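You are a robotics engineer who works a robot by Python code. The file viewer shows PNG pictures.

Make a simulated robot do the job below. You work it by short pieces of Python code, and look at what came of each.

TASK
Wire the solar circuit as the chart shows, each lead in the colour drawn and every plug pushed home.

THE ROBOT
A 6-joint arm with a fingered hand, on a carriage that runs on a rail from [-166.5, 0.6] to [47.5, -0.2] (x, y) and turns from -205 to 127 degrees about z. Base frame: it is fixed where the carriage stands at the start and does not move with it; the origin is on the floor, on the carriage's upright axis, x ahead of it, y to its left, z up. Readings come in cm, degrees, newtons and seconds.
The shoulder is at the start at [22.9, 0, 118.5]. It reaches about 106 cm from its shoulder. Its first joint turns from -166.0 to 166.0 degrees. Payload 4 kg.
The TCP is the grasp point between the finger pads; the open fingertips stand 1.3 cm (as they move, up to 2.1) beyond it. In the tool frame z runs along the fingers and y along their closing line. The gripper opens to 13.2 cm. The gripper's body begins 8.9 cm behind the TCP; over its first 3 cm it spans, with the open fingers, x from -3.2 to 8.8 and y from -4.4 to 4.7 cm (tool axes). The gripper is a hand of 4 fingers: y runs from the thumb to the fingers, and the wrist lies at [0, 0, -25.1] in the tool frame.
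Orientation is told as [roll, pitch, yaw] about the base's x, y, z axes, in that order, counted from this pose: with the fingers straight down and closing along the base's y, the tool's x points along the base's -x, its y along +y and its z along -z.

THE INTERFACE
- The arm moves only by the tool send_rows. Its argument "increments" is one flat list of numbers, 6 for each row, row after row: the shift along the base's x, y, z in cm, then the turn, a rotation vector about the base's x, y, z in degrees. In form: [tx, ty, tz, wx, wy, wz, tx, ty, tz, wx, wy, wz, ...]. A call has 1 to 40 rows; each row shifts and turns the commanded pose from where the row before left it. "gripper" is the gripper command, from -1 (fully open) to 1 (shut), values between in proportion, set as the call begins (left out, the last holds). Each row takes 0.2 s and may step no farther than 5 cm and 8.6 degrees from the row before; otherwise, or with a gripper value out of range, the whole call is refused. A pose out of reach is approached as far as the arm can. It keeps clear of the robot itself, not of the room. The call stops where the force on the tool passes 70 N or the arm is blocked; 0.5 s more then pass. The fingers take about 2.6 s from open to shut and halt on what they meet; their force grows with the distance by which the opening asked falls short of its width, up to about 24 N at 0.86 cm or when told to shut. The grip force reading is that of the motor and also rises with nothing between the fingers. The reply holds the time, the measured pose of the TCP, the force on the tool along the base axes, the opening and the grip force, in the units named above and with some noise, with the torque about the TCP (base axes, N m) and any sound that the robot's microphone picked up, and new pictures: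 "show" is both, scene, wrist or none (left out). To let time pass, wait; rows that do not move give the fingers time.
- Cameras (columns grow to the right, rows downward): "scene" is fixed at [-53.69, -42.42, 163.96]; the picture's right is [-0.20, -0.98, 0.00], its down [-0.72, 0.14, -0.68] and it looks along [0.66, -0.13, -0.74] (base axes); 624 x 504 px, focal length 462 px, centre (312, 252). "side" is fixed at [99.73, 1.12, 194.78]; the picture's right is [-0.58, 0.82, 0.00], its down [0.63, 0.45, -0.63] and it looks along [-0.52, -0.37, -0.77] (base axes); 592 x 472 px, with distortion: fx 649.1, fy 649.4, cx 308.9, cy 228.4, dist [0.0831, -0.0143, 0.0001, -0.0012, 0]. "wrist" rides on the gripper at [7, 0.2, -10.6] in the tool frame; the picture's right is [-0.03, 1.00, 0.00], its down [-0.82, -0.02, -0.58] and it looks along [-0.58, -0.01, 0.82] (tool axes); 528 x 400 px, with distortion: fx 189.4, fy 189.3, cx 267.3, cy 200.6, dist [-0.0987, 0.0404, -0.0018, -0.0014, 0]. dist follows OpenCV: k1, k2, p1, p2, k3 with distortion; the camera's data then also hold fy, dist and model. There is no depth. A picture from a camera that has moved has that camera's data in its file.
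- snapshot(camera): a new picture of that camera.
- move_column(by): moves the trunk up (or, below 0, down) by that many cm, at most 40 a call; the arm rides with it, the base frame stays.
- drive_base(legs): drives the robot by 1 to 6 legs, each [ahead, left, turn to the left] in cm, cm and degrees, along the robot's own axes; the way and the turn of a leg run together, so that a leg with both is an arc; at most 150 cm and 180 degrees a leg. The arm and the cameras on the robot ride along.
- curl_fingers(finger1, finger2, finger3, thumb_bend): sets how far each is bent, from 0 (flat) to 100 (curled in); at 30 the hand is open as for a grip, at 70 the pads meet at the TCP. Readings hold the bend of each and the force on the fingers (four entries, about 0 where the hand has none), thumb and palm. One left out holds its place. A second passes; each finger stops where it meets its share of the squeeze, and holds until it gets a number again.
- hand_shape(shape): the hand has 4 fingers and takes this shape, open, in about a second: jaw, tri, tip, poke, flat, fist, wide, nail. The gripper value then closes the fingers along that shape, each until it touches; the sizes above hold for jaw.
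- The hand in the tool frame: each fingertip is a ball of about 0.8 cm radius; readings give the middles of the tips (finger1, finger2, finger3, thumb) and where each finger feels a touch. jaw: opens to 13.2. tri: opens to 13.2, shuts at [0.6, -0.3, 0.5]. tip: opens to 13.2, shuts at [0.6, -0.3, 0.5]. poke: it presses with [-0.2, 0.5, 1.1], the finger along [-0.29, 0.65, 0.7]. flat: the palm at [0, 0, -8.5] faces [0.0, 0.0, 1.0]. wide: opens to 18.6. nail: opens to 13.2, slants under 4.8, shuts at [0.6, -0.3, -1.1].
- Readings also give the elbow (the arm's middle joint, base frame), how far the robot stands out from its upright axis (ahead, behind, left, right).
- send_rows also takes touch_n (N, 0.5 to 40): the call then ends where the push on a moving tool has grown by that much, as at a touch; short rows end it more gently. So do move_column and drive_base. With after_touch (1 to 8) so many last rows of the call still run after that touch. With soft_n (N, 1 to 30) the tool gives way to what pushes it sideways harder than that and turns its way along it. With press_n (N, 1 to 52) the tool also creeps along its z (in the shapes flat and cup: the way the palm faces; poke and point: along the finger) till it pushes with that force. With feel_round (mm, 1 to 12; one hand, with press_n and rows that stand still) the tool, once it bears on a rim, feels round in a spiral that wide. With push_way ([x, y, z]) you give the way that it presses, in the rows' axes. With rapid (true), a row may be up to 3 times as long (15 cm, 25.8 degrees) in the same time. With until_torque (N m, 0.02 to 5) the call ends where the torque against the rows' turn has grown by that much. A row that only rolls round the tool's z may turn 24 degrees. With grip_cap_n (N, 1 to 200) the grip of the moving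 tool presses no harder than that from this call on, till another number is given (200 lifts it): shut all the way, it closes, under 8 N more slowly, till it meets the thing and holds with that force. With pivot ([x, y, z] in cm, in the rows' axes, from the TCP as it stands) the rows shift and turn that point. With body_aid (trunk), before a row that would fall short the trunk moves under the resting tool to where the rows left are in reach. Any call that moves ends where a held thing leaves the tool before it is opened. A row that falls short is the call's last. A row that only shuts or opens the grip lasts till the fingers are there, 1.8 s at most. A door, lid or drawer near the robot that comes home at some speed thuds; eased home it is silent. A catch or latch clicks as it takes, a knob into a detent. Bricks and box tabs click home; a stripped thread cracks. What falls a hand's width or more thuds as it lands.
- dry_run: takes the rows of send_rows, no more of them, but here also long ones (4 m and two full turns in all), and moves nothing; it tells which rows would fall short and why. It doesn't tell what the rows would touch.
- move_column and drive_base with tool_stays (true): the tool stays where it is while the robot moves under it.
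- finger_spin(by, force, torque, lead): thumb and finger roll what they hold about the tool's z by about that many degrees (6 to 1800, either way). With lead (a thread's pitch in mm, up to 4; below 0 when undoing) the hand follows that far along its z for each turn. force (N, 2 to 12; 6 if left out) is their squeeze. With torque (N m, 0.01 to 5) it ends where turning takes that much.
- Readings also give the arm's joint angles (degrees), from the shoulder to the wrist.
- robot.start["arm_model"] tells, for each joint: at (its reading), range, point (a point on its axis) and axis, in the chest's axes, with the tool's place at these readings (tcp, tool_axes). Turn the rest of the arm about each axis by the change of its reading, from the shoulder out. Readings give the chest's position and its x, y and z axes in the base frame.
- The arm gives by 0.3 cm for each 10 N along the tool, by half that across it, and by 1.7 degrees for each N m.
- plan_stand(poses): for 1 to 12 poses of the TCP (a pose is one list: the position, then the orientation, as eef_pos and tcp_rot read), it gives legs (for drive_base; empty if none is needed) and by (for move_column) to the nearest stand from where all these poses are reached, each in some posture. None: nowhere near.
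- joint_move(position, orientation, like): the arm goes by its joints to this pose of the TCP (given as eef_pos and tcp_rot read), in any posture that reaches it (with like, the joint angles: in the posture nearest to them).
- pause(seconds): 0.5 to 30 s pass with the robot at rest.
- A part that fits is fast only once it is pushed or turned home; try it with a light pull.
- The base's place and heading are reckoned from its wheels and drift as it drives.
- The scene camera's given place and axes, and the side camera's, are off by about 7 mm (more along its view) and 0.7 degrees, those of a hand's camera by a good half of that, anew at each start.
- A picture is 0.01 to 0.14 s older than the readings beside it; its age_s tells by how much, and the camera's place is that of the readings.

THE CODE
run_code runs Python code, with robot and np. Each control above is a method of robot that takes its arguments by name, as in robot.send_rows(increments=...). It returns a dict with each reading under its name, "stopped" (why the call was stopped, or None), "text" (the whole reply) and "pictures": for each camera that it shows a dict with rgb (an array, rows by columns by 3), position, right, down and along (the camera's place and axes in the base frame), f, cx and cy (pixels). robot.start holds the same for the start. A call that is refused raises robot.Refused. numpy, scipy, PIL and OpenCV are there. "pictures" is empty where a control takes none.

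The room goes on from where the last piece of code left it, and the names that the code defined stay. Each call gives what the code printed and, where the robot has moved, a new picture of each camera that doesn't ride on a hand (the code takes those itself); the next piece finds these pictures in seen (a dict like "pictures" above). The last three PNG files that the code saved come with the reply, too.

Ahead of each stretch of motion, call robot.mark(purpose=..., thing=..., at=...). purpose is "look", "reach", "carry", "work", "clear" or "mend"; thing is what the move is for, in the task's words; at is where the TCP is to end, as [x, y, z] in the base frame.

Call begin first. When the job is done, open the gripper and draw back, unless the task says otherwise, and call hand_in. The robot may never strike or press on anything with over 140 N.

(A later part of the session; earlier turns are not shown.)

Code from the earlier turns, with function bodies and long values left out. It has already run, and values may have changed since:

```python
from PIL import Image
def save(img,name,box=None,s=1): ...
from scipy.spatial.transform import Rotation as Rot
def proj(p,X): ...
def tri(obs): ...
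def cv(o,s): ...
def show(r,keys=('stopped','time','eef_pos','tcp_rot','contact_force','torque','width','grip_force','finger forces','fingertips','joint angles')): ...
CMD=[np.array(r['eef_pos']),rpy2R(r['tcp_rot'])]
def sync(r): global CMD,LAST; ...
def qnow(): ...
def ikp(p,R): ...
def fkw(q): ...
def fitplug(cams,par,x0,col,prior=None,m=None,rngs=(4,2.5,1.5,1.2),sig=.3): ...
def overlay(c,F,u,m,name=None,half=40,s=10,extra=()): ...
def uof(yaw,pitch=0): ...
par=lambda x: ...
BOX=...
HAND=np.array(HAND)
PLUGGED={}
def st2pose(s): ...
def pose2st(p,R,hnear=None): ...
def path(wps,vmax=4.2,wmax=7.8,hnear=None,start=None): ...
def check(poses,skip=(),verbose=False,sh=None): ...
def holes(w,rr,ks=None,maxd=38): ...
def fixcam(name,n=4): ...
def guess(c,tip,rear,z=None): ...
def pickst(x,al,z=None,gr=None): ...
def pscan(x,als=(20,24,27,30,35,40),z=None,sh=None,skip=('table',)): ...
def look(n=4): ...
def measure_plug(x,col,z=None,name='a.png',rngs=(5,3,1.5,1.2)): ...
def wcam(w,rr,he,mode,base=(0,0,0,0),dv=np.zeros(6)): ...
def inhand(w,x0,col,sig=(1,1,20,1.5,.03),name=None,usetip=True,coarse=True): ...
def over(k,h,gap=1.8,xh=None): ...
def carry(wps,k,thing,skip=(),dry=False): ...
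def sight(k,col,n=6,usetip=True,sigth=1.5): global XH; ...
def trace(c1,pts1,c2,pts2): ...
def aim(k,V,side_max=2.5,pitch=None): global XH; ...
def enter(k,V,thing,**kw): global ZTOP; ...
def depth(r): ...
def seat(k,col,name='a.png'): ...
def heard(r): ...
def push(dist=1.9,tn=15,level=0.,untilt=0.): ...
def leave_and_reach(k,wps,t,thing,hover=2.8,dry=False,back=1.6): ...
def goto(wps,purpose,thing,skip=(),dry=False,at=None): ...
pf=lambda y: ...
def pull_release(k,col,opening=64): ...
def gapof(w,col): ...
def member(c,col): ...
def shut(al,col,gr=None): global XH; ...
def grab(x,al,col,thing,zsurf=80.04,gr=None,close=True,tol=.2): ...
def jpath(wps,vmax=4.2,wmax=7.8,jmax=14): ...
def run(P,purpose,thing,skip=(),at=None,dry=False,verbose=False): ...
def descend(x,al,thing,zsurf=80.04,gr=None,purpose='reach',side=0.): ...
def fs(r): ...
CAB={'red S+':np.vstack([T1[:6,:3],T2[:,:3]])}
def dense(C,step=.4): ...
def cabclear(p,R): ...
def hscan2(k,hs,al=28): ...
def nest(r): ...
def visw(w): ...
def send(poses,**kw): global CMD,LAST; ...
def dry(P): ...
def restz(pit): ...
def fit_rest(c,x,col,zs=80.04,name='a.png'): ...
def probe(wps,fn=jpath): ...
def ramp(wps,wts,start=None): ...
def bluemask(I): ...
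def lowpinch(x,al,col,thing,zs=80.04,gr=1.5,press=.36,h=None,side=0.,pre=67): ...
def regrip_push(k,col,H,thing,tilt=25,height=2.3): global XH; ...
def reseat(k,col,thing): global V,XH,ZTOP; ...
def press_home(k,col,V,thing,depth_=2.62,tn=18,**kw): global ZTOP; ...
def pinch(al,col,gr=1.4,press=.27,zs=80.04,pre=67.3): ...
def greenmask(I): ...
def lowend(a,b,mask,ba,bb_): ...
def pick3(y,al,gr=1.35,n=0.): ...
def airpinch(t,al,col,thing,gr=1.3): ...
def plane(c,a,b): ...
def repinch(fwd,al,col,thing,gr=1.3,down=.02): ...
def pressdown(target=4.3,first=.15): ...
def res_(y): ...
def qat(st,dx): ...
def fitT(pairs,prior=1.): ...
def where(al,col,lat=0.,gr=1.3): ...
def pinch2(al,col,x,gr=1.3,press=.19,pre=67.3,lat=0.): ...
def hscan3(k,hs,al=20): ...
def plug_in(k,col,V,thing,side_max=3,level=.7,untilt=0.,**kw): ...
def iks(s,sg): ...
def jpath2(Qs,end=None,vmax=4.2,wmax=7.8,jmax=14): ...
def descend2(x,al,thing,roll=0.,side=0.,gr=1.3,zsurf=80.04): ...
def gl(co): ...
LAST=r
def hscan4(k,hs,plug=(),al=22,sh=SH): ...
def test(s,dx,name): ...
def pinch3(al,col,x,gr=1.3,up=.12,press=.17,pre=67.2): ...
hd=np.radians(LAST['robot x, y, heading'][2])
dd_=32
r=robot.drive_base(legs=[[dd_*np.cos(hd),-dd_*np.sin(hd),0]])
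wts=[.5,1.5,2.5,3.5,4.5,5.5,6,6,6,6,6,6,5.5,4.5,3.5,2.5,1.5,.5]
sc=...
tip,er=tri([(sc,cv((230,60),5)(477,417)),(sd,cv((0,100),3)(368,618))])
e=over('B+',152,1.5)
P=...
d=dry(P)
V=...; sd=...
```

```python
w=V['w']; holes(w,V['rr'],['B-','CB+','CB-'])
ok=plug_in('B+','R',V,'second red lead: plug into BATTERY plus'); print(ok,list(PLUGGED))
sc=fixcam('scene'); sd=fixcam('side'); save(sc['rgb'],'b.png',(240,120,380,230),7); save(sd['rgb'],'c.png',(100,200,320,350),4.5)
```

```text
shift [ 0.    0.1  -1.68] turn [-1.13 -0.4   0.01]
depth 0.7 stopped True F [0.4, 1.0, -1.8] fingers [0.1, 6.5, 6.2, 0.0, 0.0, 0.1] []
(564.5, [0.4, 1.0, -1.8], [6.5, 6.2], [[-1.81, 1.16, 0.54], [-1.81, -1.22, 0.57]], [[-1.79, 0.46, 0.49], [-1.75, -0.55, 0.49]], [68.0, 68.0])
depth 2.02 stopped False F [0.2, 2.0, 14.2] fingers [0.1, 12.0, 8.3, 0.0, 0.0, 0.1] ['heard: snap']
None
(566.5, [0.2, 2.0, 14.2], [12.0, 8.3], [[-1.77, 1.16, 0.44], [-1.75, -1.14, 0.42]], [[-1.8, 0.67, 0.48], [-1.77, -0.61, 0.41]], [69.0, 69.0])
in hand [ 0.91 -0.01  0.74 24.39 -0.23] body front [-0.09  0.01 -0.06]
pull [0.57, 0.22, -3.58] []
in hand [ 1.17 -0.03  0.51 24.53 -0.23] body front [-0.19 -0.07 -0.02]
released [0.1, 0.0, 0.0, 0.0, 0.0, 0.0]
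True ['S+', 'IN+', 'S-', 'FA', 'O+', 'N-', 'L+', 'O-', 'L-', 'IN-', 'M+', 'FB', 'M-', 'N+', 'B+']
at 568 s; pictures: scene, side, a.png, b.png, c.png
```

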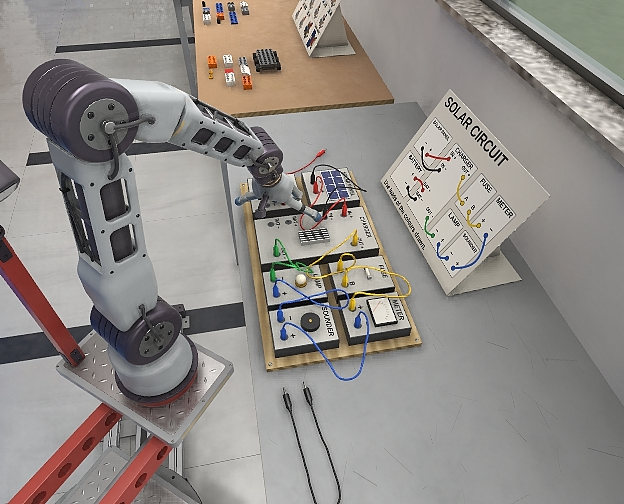

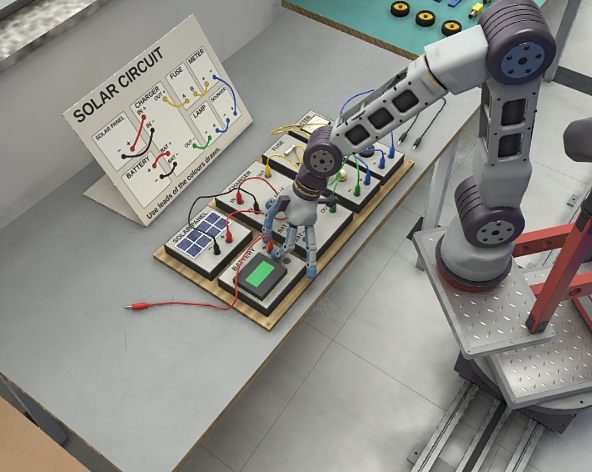

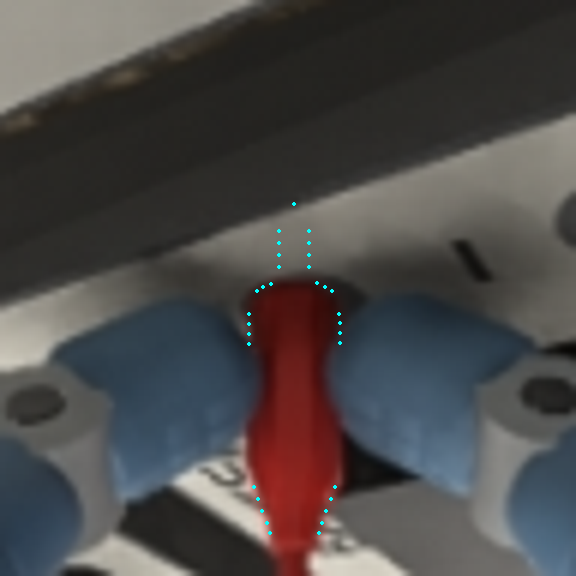

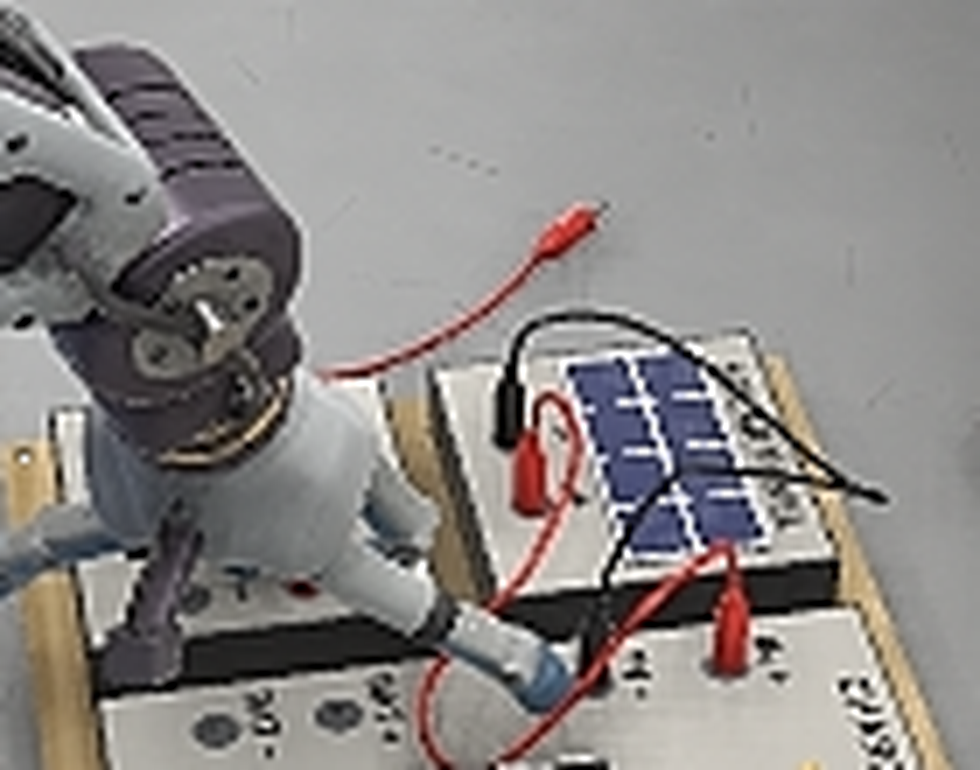

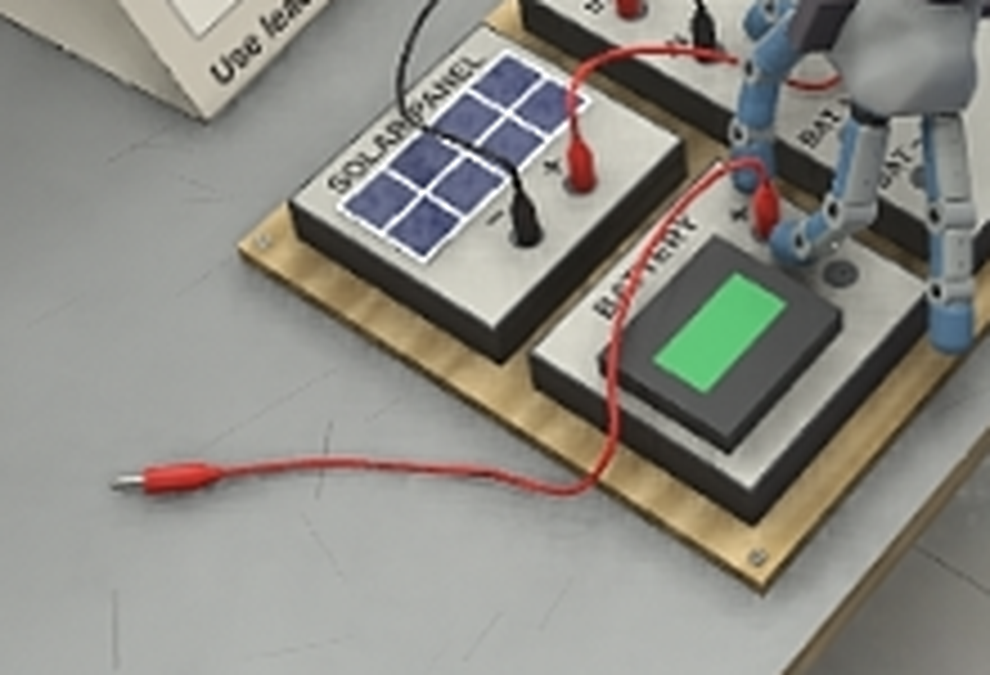

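```python
a=cv((240,120),7); b=cv((100,200),4.5)
x0=guess(sd,b(110,486),b(222,472)); print(x0)
xR,s_=fitplug([sc,sd],par,x0,'R'); print(xR,s_.cost)
Image.fromarray(np.hstack([np.array(overlay(c_,*par(xR),None,half=24,s=12)) for c_ in (sc,sd)])).save('a.png')
T=trace(sc,[a(*q) for q in [(535,260),(490,305),(440,340),(390,365),(330,377)]],sd,[b(*q) for q in [(222,472),(320,462),(400,466),(480,473),(560,491),(590,483),(610,440),(614,360),(640,275),(690,200),(735,163),(762,170)]]); print(T.round(1))
pscan(xR)
for al in (20,22,24,26):
    p,R=st2pose(pickst(xR,al)); C=p+HAND[:,:3]@R.T
    x0_,x1,y0,y1,z1=BOX['battery']; dd=np.c_[np.maximum(np.maximum(x0_-C[:,0],C[:,0]-x1),0),np.maximum(np.maximum(y0-C[:,1],C[:,1]-y1),0),np.maximum(C[:,2]-z1,0)]; d=np.linalg.norm(dd,axis=1)-HAND[:,3]; i=d.argmin()
    print(al,d.min().round(1),HAND[i],C[i].round(1))
print(qnow(),pose2st(*CMD))
```

```text
[ 61.92 -70.37 -46.3 ]
[ 61.91 -70.4  -47.87] 16.570268800974112
[[ 59.3 -67.7  80.6   0. ]
 [ 56.9 -65.3  80.3   0. ]
 [ 55.2 -62.8  80.1   0.1]
 [ 53.8 -60.4  80.2   0. ]
 [ 52.8 -57.8  80.7   0.1]]
20 [[-4, 36, 110, -162, 37, -101], [-4, 36, 110, 18, -37, 79]] [('battery', -1.0), ('modules', 0.4), ('board', 1.9)]
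24 [[-4, 35, 108, -159, 31, -103], [-4, 35, 108, 21, -31, 77]] [('battery', 0.6), ('modules', 1.2), ('board', 2.6)]
27 [[-4, 35, 107, -157, 26, -106], [-4, 35, 107, 23, -26, 74]] [('modules', 1.8), ('battery', 1.8), ('board', 3.2)]
30 [[-4, 34, 105, -153, 21, -110], [-4, 34, 105, 27, -21, 70]] [('modules', 2.4), ('battery', 2.8), ('board', 3.5)]
35 [[-4, 34, 102, -140, 14, -123], [-4, 34, 102, 40, -14, 57]] [('modules', 3.4), ('board', 4.0), ('solar', 4.6)]
40 [[-3, 34, 99, -106, 8, -157], [-3, 34, 99, 74, -8, 23]] [('modules', 4.2), ('board', 4.2), ('solar', 5.2)]
20 -1.0 [  0.    0.  -25.1   6.5] [ 45.3 -52.   91.3]
22 -0.2 [  0.    0.  -25.1   6.5] [ 45.5 -52.3  92.1]
24 0.6 [  0.    0.  -25.1   6.5] [ 45.8 -52.6  92.9]
26 1.4 [  0.    0.  -25.1   6.5] [ 46.1 -52.9  93.7]
[  10.2    1.5  131.3   20.2   26.  -129.5] [ 36.07 -54.18  85.58 152.04  24.2 ]
at 568 s; pictures: a.png
```

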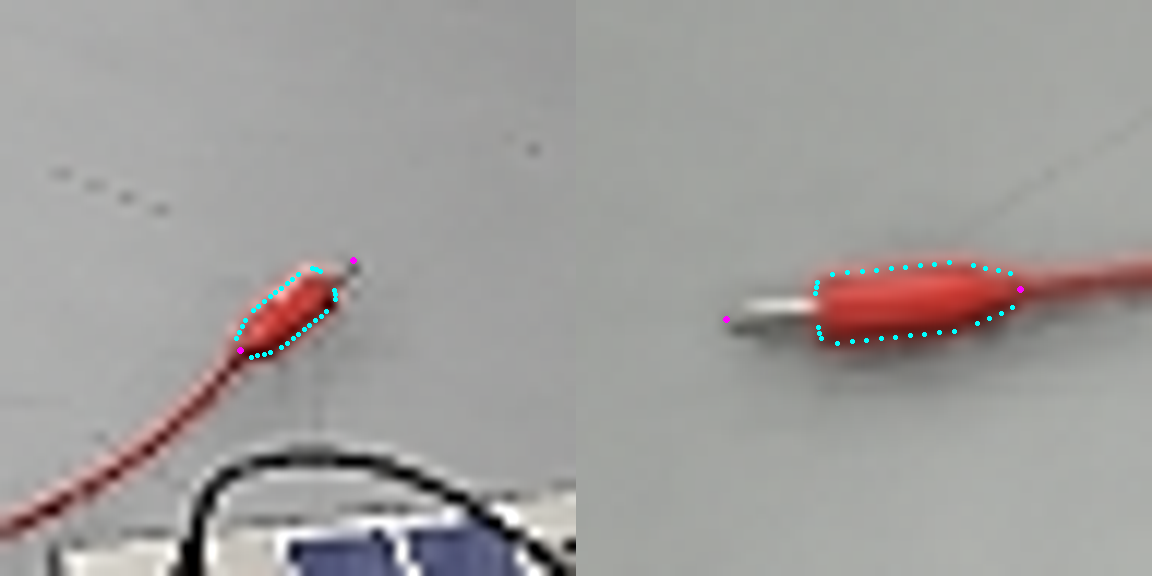

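```python
CAB['r2']=np.array([[36.4,-54.3,87.6],[37,-54.6,89.6],[39,-55.3,90.5],[43,-56,89.7],[47,-55.7,87],[50,-55,83.5],[51.8,-55.3,81.5],[52.8,-57.8,80.6],[55.2,-62.8,80.3],[59.3,-67.7,80.6]])
print(((proj(sd,CAB['r2'])-[99.5,199.5])*4.5).round())
hov=pickst(xR,23); hov[2]+=4
s=pose2st(*CMD); u=uof(s[3])
Qs=[ikp(*CMD),iks([*(s[:3]+u*.8+[0,0,3]),151,23],1),iks([37.5,-53.5,95.5,135,14],1),iks([47,-58,97,72,-2],1),iks([56.5,-65,94,5,-28],1),iks(hov,-1)]
print(np.round(Qs))
P=jpath2(Qs,hov); check(P,skip=('B+',),verbose=True); print([min((v[0],k) for k,v in cabclear(*p).items()) for p in P]); print(dry(P))
```

```text
[[764. 187.]
 [748. 166.]
 [708. 175.]
 [642. 236.]
 [595. 333.]
 [571. 430.]
 [545. 478.]
 [491. 477.]
 [374. 464.]
 [231. 470.]]
[[  10.    2.  131.   20.   26. -130.]
 [  10.   -2.  129.   16.   32. -124.]
 [   2.   -1.  114.   -1.   53.  -88.]
 [  -1.   22.   80.    2.   79.  -22.]
 [   6.   30.   74.   25.   60.   29.]
 [  -4.   32.  108.   23.  -28.   74.]]
[ 35.67 -53.9   87.62 151.75  23.93] [  10   -1  130   18   30 -127] [('plug IN-', 1.7), ('modules', 2.7)]
[ 35.41 -53.56  90.06 148.02  18.84] [   9   -2  125   10   39 -114] [('plug IN-', 3.2), ('sink', 4.5)]
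[ 36.4  -53.35  92.69 142.68  15.24] [   5   -1  119    3   47 -100] [('plug IN-', 5.5), ('sink', 7.6)]
[ 37.48 -53.49  95.44 135.2   14.01] [  2  -1 114  -1  53 -88] [('plug IN-', 8.2), ('sink', 10.4)]
[ 38.35 -53.86  97.4  127.73  13.25] [  2   0 110  -1  57 -80] [('plug IN-', 10.1), ('sink', 12.1)]
[ 39.36 -54.32  98.89 120.26  11.65] [  1   2 105   0  61 -71] [('plug IN-', 11.6), ('sink', 13.5)]
[ 40.52 -54.87  99.85 112.77   9.41] [  0   4 101   0  65 -63] [('plug IN-', 12.8), ('plug S+', 14.2)]
[ 41.8  -55.49 100.25 105.3    6.78] [  0   7  96   0  69 -56] [('plug IN-', 13.8), ('plug S+', 14.3)]
[ 43.14 -56.16 100.1   97.88   4.09] [ -1  11  91   0  72 -48] [('plug S+', 14.0), ('plug IN-', 14.5)]
[ 44.48 -56.81  99.46  90.49   1.64] [ -1  15  87   1  75 -40] [('plug S+', 13.5), ('plug S-', 13.7)]
[ 45.7  -57.4   98.48  83.07  -0.31] [ -1  18  83   1  78 -33] [('plug S-', 12.7), ('plug S+', 12.8)]
[ 46.67 -57.86  97.42  75.53  -1.62] [ -1  21  80   2  79 -25] [('plug S-', 11.7), ('plug S+', 12.2)]
[ 47.37 -58.14  96.57  67.88  -2.56] [ -1  23  79   2  79 -18] [('plug S-', 11.1), ('plug S+', 11.8)]
[ 48.22 -58.43  95.82  60.4   -4.45] [ -1  24  78   5  78 -11] [('plug S-', 10.6), ('battery', 11.2)]
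[ 49.2  -58.79  95.18  53.15  -7.13] [ 0 26 77  7 77 -6] [('plug S-', 10.2), ('battery', 10.6)]
[ 50.27 -59.27  94.67  46.04 -10.3 ] [ 1 27 76 11 76  0] [('plug S-', 10.0), ('battery', 10.2)]
[ 51.38 -59.87  94.31  39.02 -13.71] [ 2 28 76 14 74  5] [('battery', 9.9), ('plug S-', 10.0)]
[ 52.51 -60.64  94.08  32.01 -17.18] [ 3 28 75 17 71  9] [('battery', 10.1), ('plug S-', 10.3)]
[ 53.63 -61.58  93.97  24.98 -20.55] [ 4 29 75 20 69 14] [('battery', 10.7), ('plug S-', 10.7)]
[ 54.71 -62.69  93.95  17.87 -23.67] [ 5 30 74 23 66 19] [('plug S-', 11.3), ('battery', 11.4)]
[ 55.74 -63.96  93.97  10.63 -26.36] [ 5 30 74 25 63 24] [('plug S-', 12.0), ('modules', 12.3)]
[ 56.75 -65.34  93.98   3.2  -28.47] [ 6 31 74 25 58 30] [('modules', 12.8), ('plug S-', 12.9)]
[ 57.88 -66.68  93.35  -4.18 -30.76] [ 5 31 75 25 52 36] [('modules', 12.8), ('solar', 13.3)]
[ 59.07 -67.91  92.16 -11.37 -33.62] [ 5 31 78 25 45 42] [('modules', 12.1), ('solar', 12.8)]
[ 60.14 -69.01  90.68 -18.34 -37.03] [ 4 31 81 25 36 47] [('modules', 11.3), ('table', 11.8)]
[ 61.   -69.92  89.1  -25.05 -41.04] [ 3 31 85 25 26 52] [('table', 10.0), ('modules', 10.2)]
[ 61.57 -70.57  87.57 -31.4  -45.66] [ 2 31 89 25 15 57] [('table', 8.3), ('modules', 9.1)]
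[ 61.81 -70.87  86.25 -37.22 -50.95] [ 0 32 94 24  3 62] [('table', 6.8), ('modules', 8.0)]
[ 61.72 -70.72  85.3  -42.3  -56.92] [ -1  32 100  24  -9  67] [('table', 5.7), ('modules', 6.7)]
[ 61.33 -70.02  84.85 -46.34 -63.51] [ -3  32 105  23 -22  72] [('table', 5.0), ('modules', 5.0)]
[ 61.03 -69.44  84.84 -47.87 -67.  ] [ -4  32 108  23 -28  74] [('battery', 4.2), ('modules', 4.3)]
rows 31 margin 17.0 max step 14.0 min|J5| 3.0 end [ -4  32 108  23 -28  74] [('plug IN-', 1.7), ('modules', 2.7), ('sink', 2.8)]
[(0.8, 'r2'), (1.5, 'r2'), (2.5, 'r2'), (4.6, 'r2'), (6.1, 'r2'), (7.3, 'r2'), (8.2, 'r2'), (8.7, 'r2'), (8.8, 'r2'), (8.5, 'r2'), (7.9, 'r2'), (7.1, 'r2'), (6.6, 'r2'), (6.4, 'r2'), (6.5, 'r2'), (6.7, 'r2'), (7.2, 'r2'), (7.8, 'r2'), (8.7, 'r2'), (9.8, 'r2'), (11.0, 'r2'), (12.5, 'r2'), (11.8, 'r2'), (10.6, 'r2'), (9.1, 'r2'), (7.9, 'r2'), (6.8, 'r2'), (6.0, 'r2'), (5.1, 'r2'), (2.3, 'r2'), (1.4, 'r2')]
['every row is in reach']
at 568 s; pictures: scene, side
```

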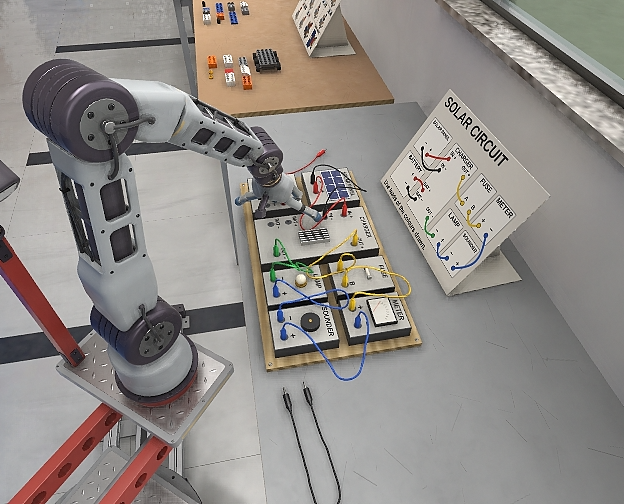

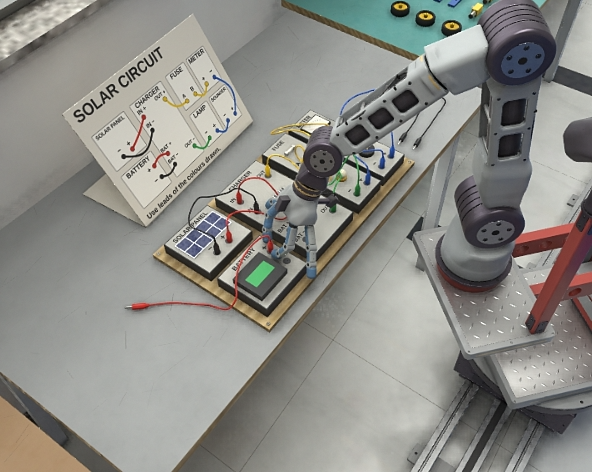

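```python
Qs=[ikp(*CMD),iks([*(s[:3]+u*.8+[0,0,3]),151,23],1),iks([37.5,-53.5,94,135,14],1),iks([42,-56,96,104,6],1),iks([47.5,-58.5,96,68,-3],1),iks([56.5,-64.5,93.5,5,-28],1),iks(hov,-1)]
P=jpath2(Qs,hov); print(len(P),[min(v[0] for k,v in cabclear(*p).items()) for p in P])
qe=Qs[-1].copy(); ext=[]
for i in range(1,7):
    q=qe.copy(); q[5]-=16*i; p_,R_=fkw(q)[:2]; ext.append((p_,Rot.from_matrix(R_).as_matrix()))
d=dry(P+ext); print(d)
if d==['every row is in reach'] and run(P,'reach','free plug of the second red lead',skip=('B+',),at=st2pose(pickst(xR,22))[0]):
    xR=measure_plug(xR,'R'); w,c=look(); out=fit_rest(c,xR,'R',name='b.png'); sd=fixcam('side',2); save(sd['rgb'],'c.png',(80,170,320,350),4)
```

```text
31 [0.7, 1.4, 1.8, 3.3, 4.3, 4.5, 4.5, 4.7, 5.3, 5.9, 6.3, 6.5, 6.2, 5.9, 6.0, 6.2, 6.7, 7.3, 8.2, 9.3, 10.5, 12.0, 11.3, 10.0, 8.6, 7.3, 6.3, 5.6, 4.8, 2.3, 1.4]
['every row is in reach']
rows 31 margin 17.0 max step 14.0 min|J5| 3.0 end [ -4  32 108  23 -28  74] [('plug IN-', 1.7), ('modules', 2.7), ('sink', 2.8)]
{'time': 575.2, 'stopped': None, 'contact_force': [0.6, -0.7, 0.1], 'grip_force': 0.1, 'joint angles': [-4.1, 31.5, 0.0, 108.2, 22.4, -28.0, 74.4]}
plug [ 62.02 -70.22 -47.47] cost 6.0
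[(np.float64(5.2), 0, [62.03, -70.23, -47.46]), (np.float64(5.8), -4, [62.01, -70.2, -47.5]), (np.float64(7.8), -8, [61.98, -70.17, -47.38]), (np.float64(11.9), -12, [61.96, -70.15, -47.37]), (np.float64(16.2), -16, [61.94, -70.12, -47.18])]
at 575 s; pictures: scene, side, a.png, b.png, c.png
```

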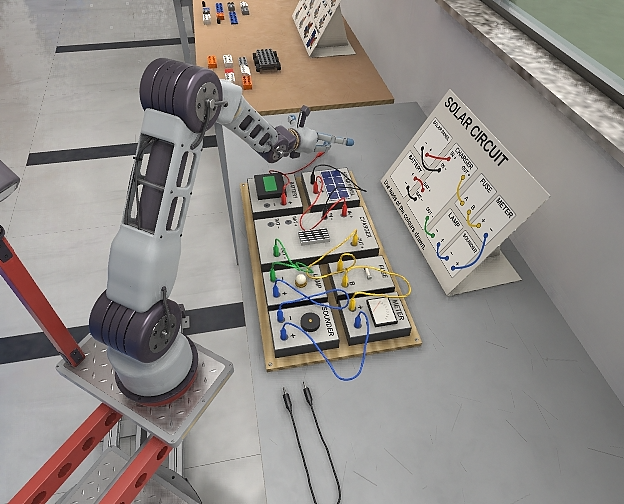

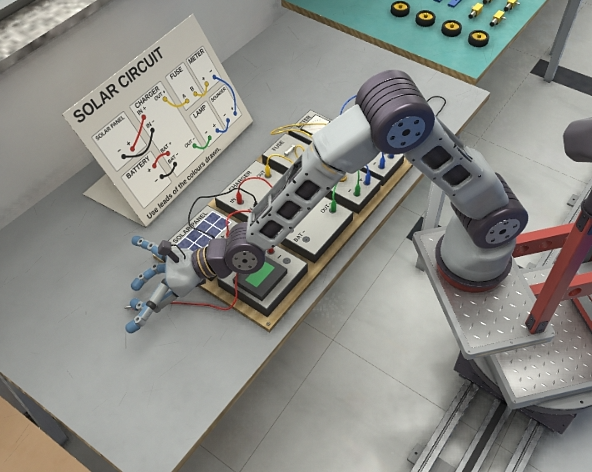

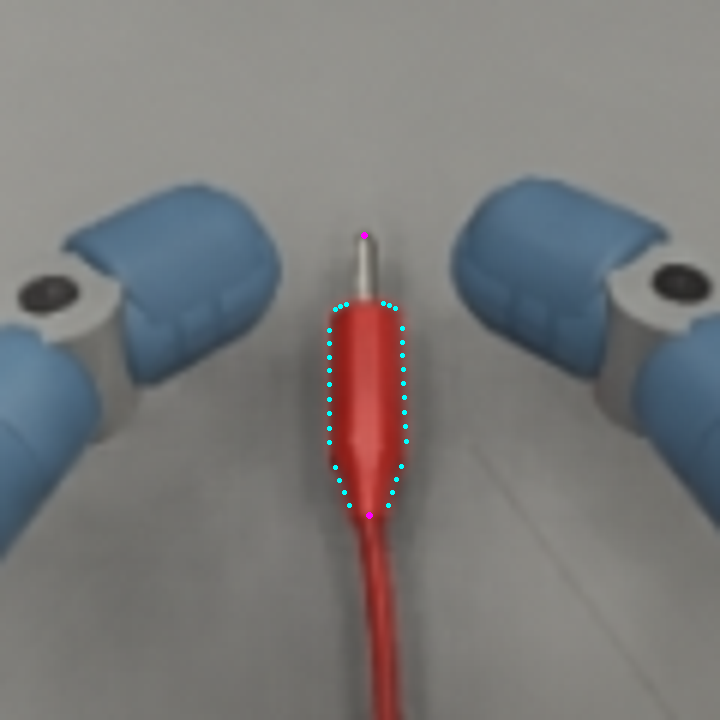

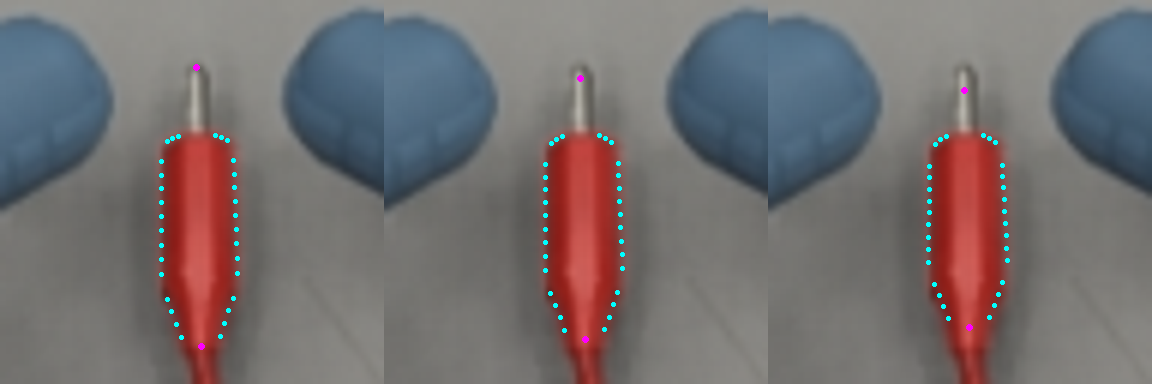

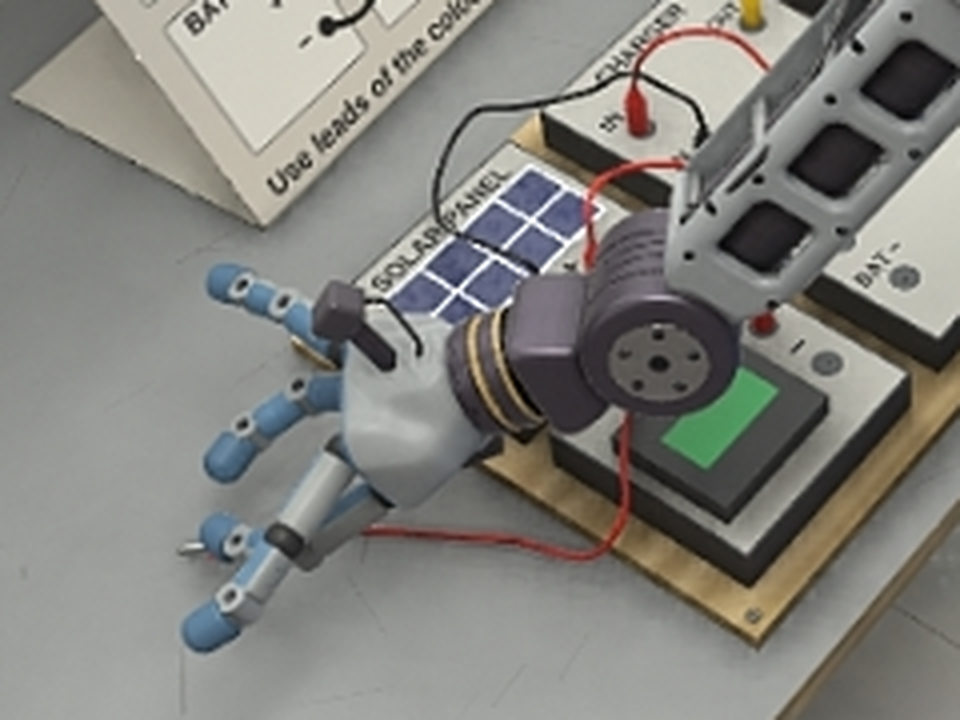

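```python
xR=np.array([62.03,-70.23,-47.5])
zp=descend2(xR,21.5,'free plug of the second red lead')
if zp is not None: xw=where(21.5,'R'); sd=fixcam('side',2); save(sd['rgb'],'c.png',(80,170,320,350),4)
```

```text
[('battery', -0.4), ('modules', 0.7), ('board', 2.2)]
touch True pinch over surface 0.85 [-0.6, 0.0, 2.2] [0.1, 1.0, 0.2, 0.0, 0.0, 0.1] [None, [-2.3, 1.74, 1.44], None, None]
plug between the fingers [ 1.25 -0.01  0.23 21.51 -0.25] 11.8
at 578 s; pictures: scene, side, a.png, c.png
```

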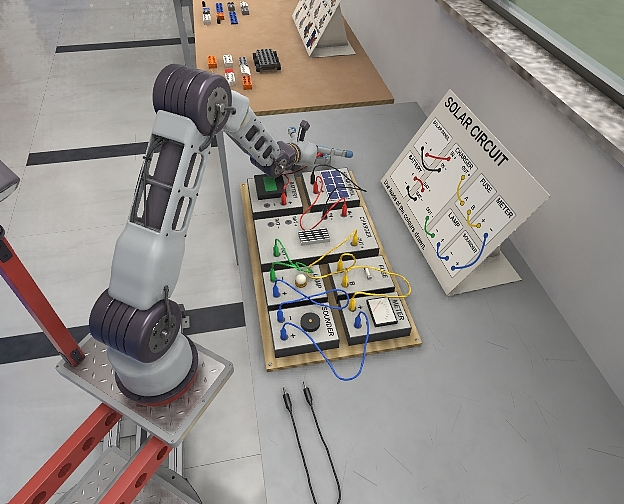

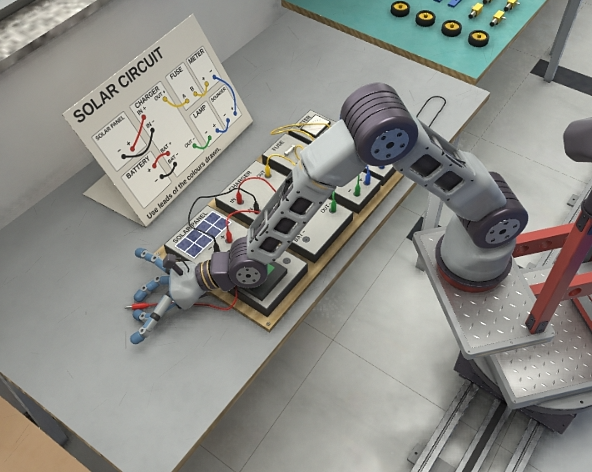

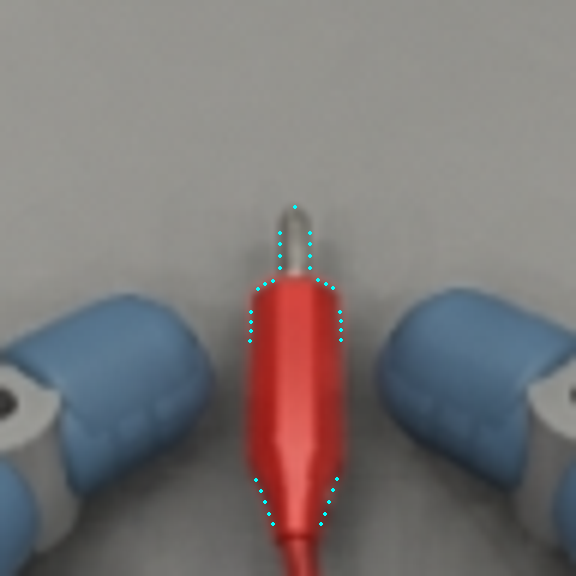

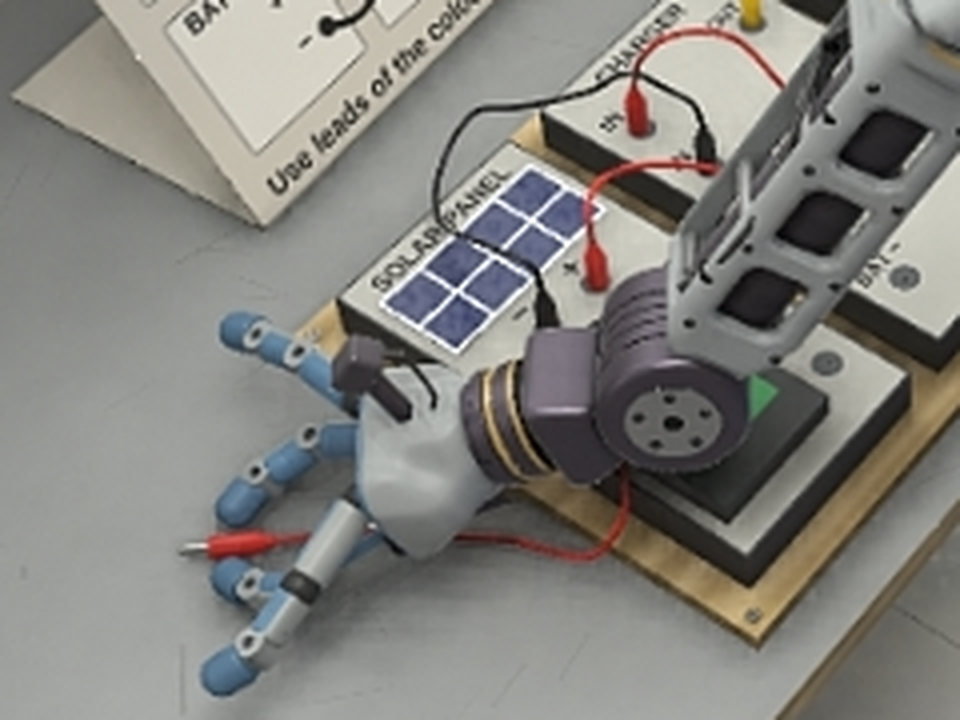

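```python
ok=pinch3(21.5,'R',xw,up=.1,press=.13); print(ok)
e=over('CB+',124,1.5); s=pose2st(*CMD)
Qs=[iks(s,-1),iks([s[0]-.3,s[1]+.3,84.3,-46,-63],-1),iks([55,-65,93,-15,-30],1),iks([45,-60.5,98.5,40,0],1),iks([35,-57,98.5,90,15],1),iks([29.6,-54.4,93,119,21],1),iks(e,1)]
print(np.round(Qs))
P=jpath2(Qs,e); check(P,skip=('table','CB+'),verbose=True)
print([ (min(v[0] for k,v in cabclear(*p).items() if k!='r2')) for p in P]); print(len(P),dry(P))
```

```text
light (579.9, [0.0, -0.4, 0.7], [0.2, 0.2], [[-1.86, 1.36, 0.46], [-1.85, -1.28, 0.55]], [None, None], [67.0, 67.0])
pressed [-0.93, 0.57, 3.52] (581.2, [-1.8, 1.3, 4.9], [2.2, 3.4], [[-1.86, 1.31, 0.58], [-1.82, -1.29, 0.57]], [[-2.18, 0.97, 1.08], [-2.22, -0.97, 1.33]], [67.0, 67.0])
[0.0, 8.4, 7.2, 0.0, 0.0, 0.0] [[-1.74, 1.14, 0.49], [-1.79, -1.16, 0.49]] [None, [-2.05, 0.7, 0.75], [-1.91, -0.64, 0.61], None]
in hand [ 1.13 -0.03 -0.01 21.35 -0.26] 12.6
(582.1, [0.0, 0.1, 3.3], [8.4, 7.2], [[-1.74, 1.14, 0.49], [-1.79, -1.16, 0.49]], [[-2.05, 0.7, 0.75], [-1.91, -0.64, 0.61]], [68.0, 68.0]) (-0.65, 2.3)
True
[[ -4.  36. 109.  18. -35.  79.]
 [ -3.  31. 107.  21. -22.  74.]
 [  4.  25.  85.  21.  45.  49.]
 [  1.  23.  76.   0.  81.   8.]
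 [  0.   2. 106. -13.  62. -36.]
 [  8.  -9. 128.  -7.  41. -73.]
 [  9.  -7. 134.  -4.  32. -81.]]
[ 60.97 -69.42  82.89 -47.2  -66.02] [ -4  33 108  20 -28  77] [('battery', 2.7), ('modules', 2.8)]
[ 60.8  -68.84  84.62 -43.99 -59.73] [ -3  30 105  21 -16  72] [('modules', 5.1), ('plug S-', 5.6)]
[ 60.38 -68.41  85.59 -39.74 -53.35] [ -2  29 102  21  -4  68] [('modules', 6.2), ('plug S-', 6.5)]
[ 59.56 -68.05  87.   -35.07 -47.16] [ 0 28 98 21  8 64] [('modules', 7.0), ('solar', 7.8)]
[ 58.34 -67.58  88.78 -29.95 -41.34] [ 2 27 94 21 20 60] [('modules', 8.1), ('solar', 8.6)]
[ 56.88 -66.86  90.71 -24.32 -36.1 ] [ 3 26 90 21 32 56] [('modules', 9.1), ('solar', 9.6)]
[ 55.48 -65.71  92.42 -18.09 -31.68] [ 4 25 86 21 42 51] [('modules', 10.4), ('solar', 10.6)]
[ 54.5  -64.13  93.52 -11.32 -28.15] [ 4 25 84 20 49 46] [('plug S-', 11.1), ('modules', 11.3)]
[ 53.43 -62.7   94.28  -4.56 -24.58] [ 4 25 82 19 55 41] [('plug S-', 10.9), ('battery', 11.6)]
[ 52.19 -61.53  94.91   2.1  -20.82] [ 4 24 81 17 61 37] [('plug S-', 10.8), ('battery', 11.5)]
[ 50.82 -60.63  95.49   8.68 -16.9 ] [ 3 24 80 14 66 33] [('plug S-', 10.7), ('battery', 11.6)]
[ 49.38 -60.02  96.07  15.21 -12.89] [ 3 24 78 12 71 28] [('plug S-', 10.7), ('battery', 12.0)]
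[ 47.94 -59.7   96.69  21.74  -8.91] [ 2 24 77  8 75 24] [('plug S-', 10.8), ('battery', 12.4)]
[ 46.6  -59.7   97.36  28.37  -5.14] [ 2 24 77  5 78 19] [('plug S-', 11.1), ('plug B+', 12.7)]
[ 45.5  -60.05  98.05  35.22  -1.81] [ 1 23 76  2 81 13] [('plug S-', 11.5), ('plug B+', 12.3)]
[ 44.77 -60.73  98.71  42.36   0.81] [ 1 23 76 -1 81  6] [('plug B+', 11.6), ('plug S-', 12.1)]
[ 43.57 -61.05  99.32  49.5    3.51] [ 1 21 78 -4 80  0] [('plug B+', 11.1), ('plug S-', 12.5)]
[ 41.92 -60.91  99.78  56.66   6.33] [ 1 18 83 -6 77 -7] [('plug B+', 11.1), ('plug S-', 12.7)]
[ 40.1 -60.4 100.   63.9   9. ] [  0  14  88  -9  74 -13] [('plug B+', 11.6), ('plug S-', 12.9)]
[ 38.32 -59.62  99.93  71.24  11.34] [  0  10  93 -10  71 -19] [('plug B+', 12.4), ('plug S-', 13.0)]
[ 36.73 -58.65  99.55  78.67  13.2 ] [  0   7  99 -12  68 -26] [('plug B+', 12.8), ('plug S-', 13.0)]
[ 35.47 -57.56  98.91  86.18  14.54] [  0   3 104 -13  64 -32] [('plug O-', 11.8), ('plug B+', 12.2)]
[ 34.5  -56.5   98.12  93.76  15.42] [  0   1 109 -13  61 -40] [('plug O-', 10.5), ('plug B+', 10.9)]
[ 33.1  -55.74  97.39 101.31  16.61] [  2  -3 114 -12  56 -48] [('plug O-', 9.3), ('plug B+', 9.9)]
[ 31.49 -55.17  96.34 108.75  18.37] [  4  -6 119 -10  51 -58] [('plug O-', 8.2), ('plug B+', 9.0)]
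[ 30.01 -54.64  94.33 116.13  20.39] [  7  -9 125  -8  44 -69] [('plug O-', 6.8), ('plug B+', 7.7)]
[ 29.41 -54.18  90.51 122.2   21.32] [  9  -8 131  -5  36 -78] [('sink', 5.0), ('plug O-', 5.0)]
[ 29.34 -54.06  88.46 124.    21.35] [  9  -7 134  -4  32 -81] [('sink', 3.2), ('modules', 3.7)]
rows 28 margin 13.0 max step 12.0 min|J5| 4.0 end [  9  -7 134  -4  32 -81] [('battery', 2.7), ('modules', 2.8), ('sink', 3.2)]
[5.4, 5.8, 6.4, 7.5, 8.6, 9.6, 9.9, 10.0, 9.8, 9.6, 9.2, 8.8, 8.7, 8.7, 8.8, 9.1, 9.4, 9.9, 9.8, 9.8, 9.7, 9.8, 9.9, 10.1, 9.5, 7.9, 4.6, 3.0]
28 ['every row is in reach']
at 582 s; pictures: scene, side, a.png
```

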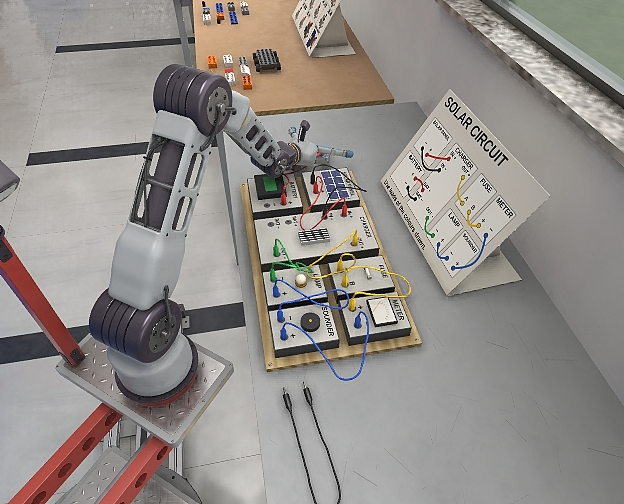

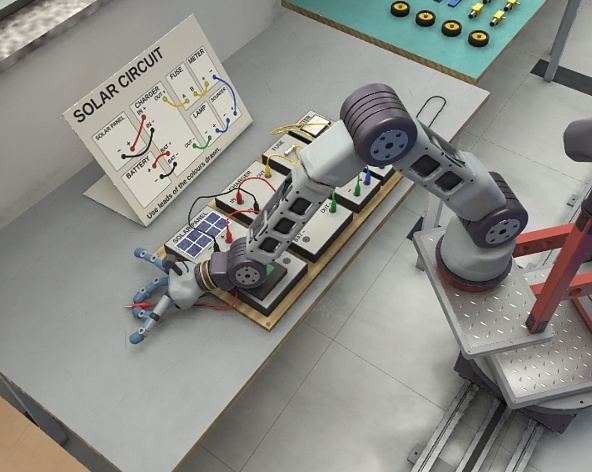

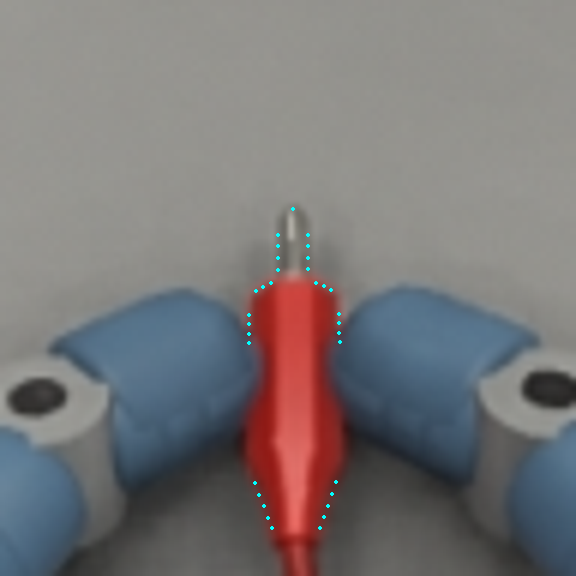

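```python
if run(P,'carry','second red lead: plug to CHARGER BAT plus',skip=('table','CB+')):
    print(nest(LAST)); V=sight('CB+','R',n=2,sigth=2.5); sd=fixcam('side',2); save(sd['rgb'],'c.png',(160,150,360,330),5)
```

```text
rows 28 margin 13.0 max step 12.0 min|J5| 4.0 end [  9  -7 134  -4  32 -81] [('battery', 2.7), ('modules', 2.8), ('sink', 3.2)]
{'time': 588.9, 'stopped': None, 'contact_force': [-0.3, 0.0, 0.0], 'grip_force': 6.6, 'joint angles': [9.4, -6.5, 0.0, 133.9, -4.1, 31.4, -80.8]}
(-0.15, 2.3)
in hand [ 1.13 -0.03 -0.01 21.35 -0.22] -> [ 1.13 -0.02  0.37 23.67 -0.23] 9.6 disc (array([-0.02,  0.05,  0.  ]), 0.012, 0.837)
hole [0.17 0.05 0.  ] 0.85 before [[0.18, 0.08, 0.82, 33.66], [0.13, 0.08, 0.97, 32.43], [0.1, 0.06, 0.85, 22.79], [0.15, 0.06, 0.94, 21.32], [0.15, 0.06, 0.8, 13.57]]
at 589 s; pictures: scene, side, a.png, b.png, c.png
```

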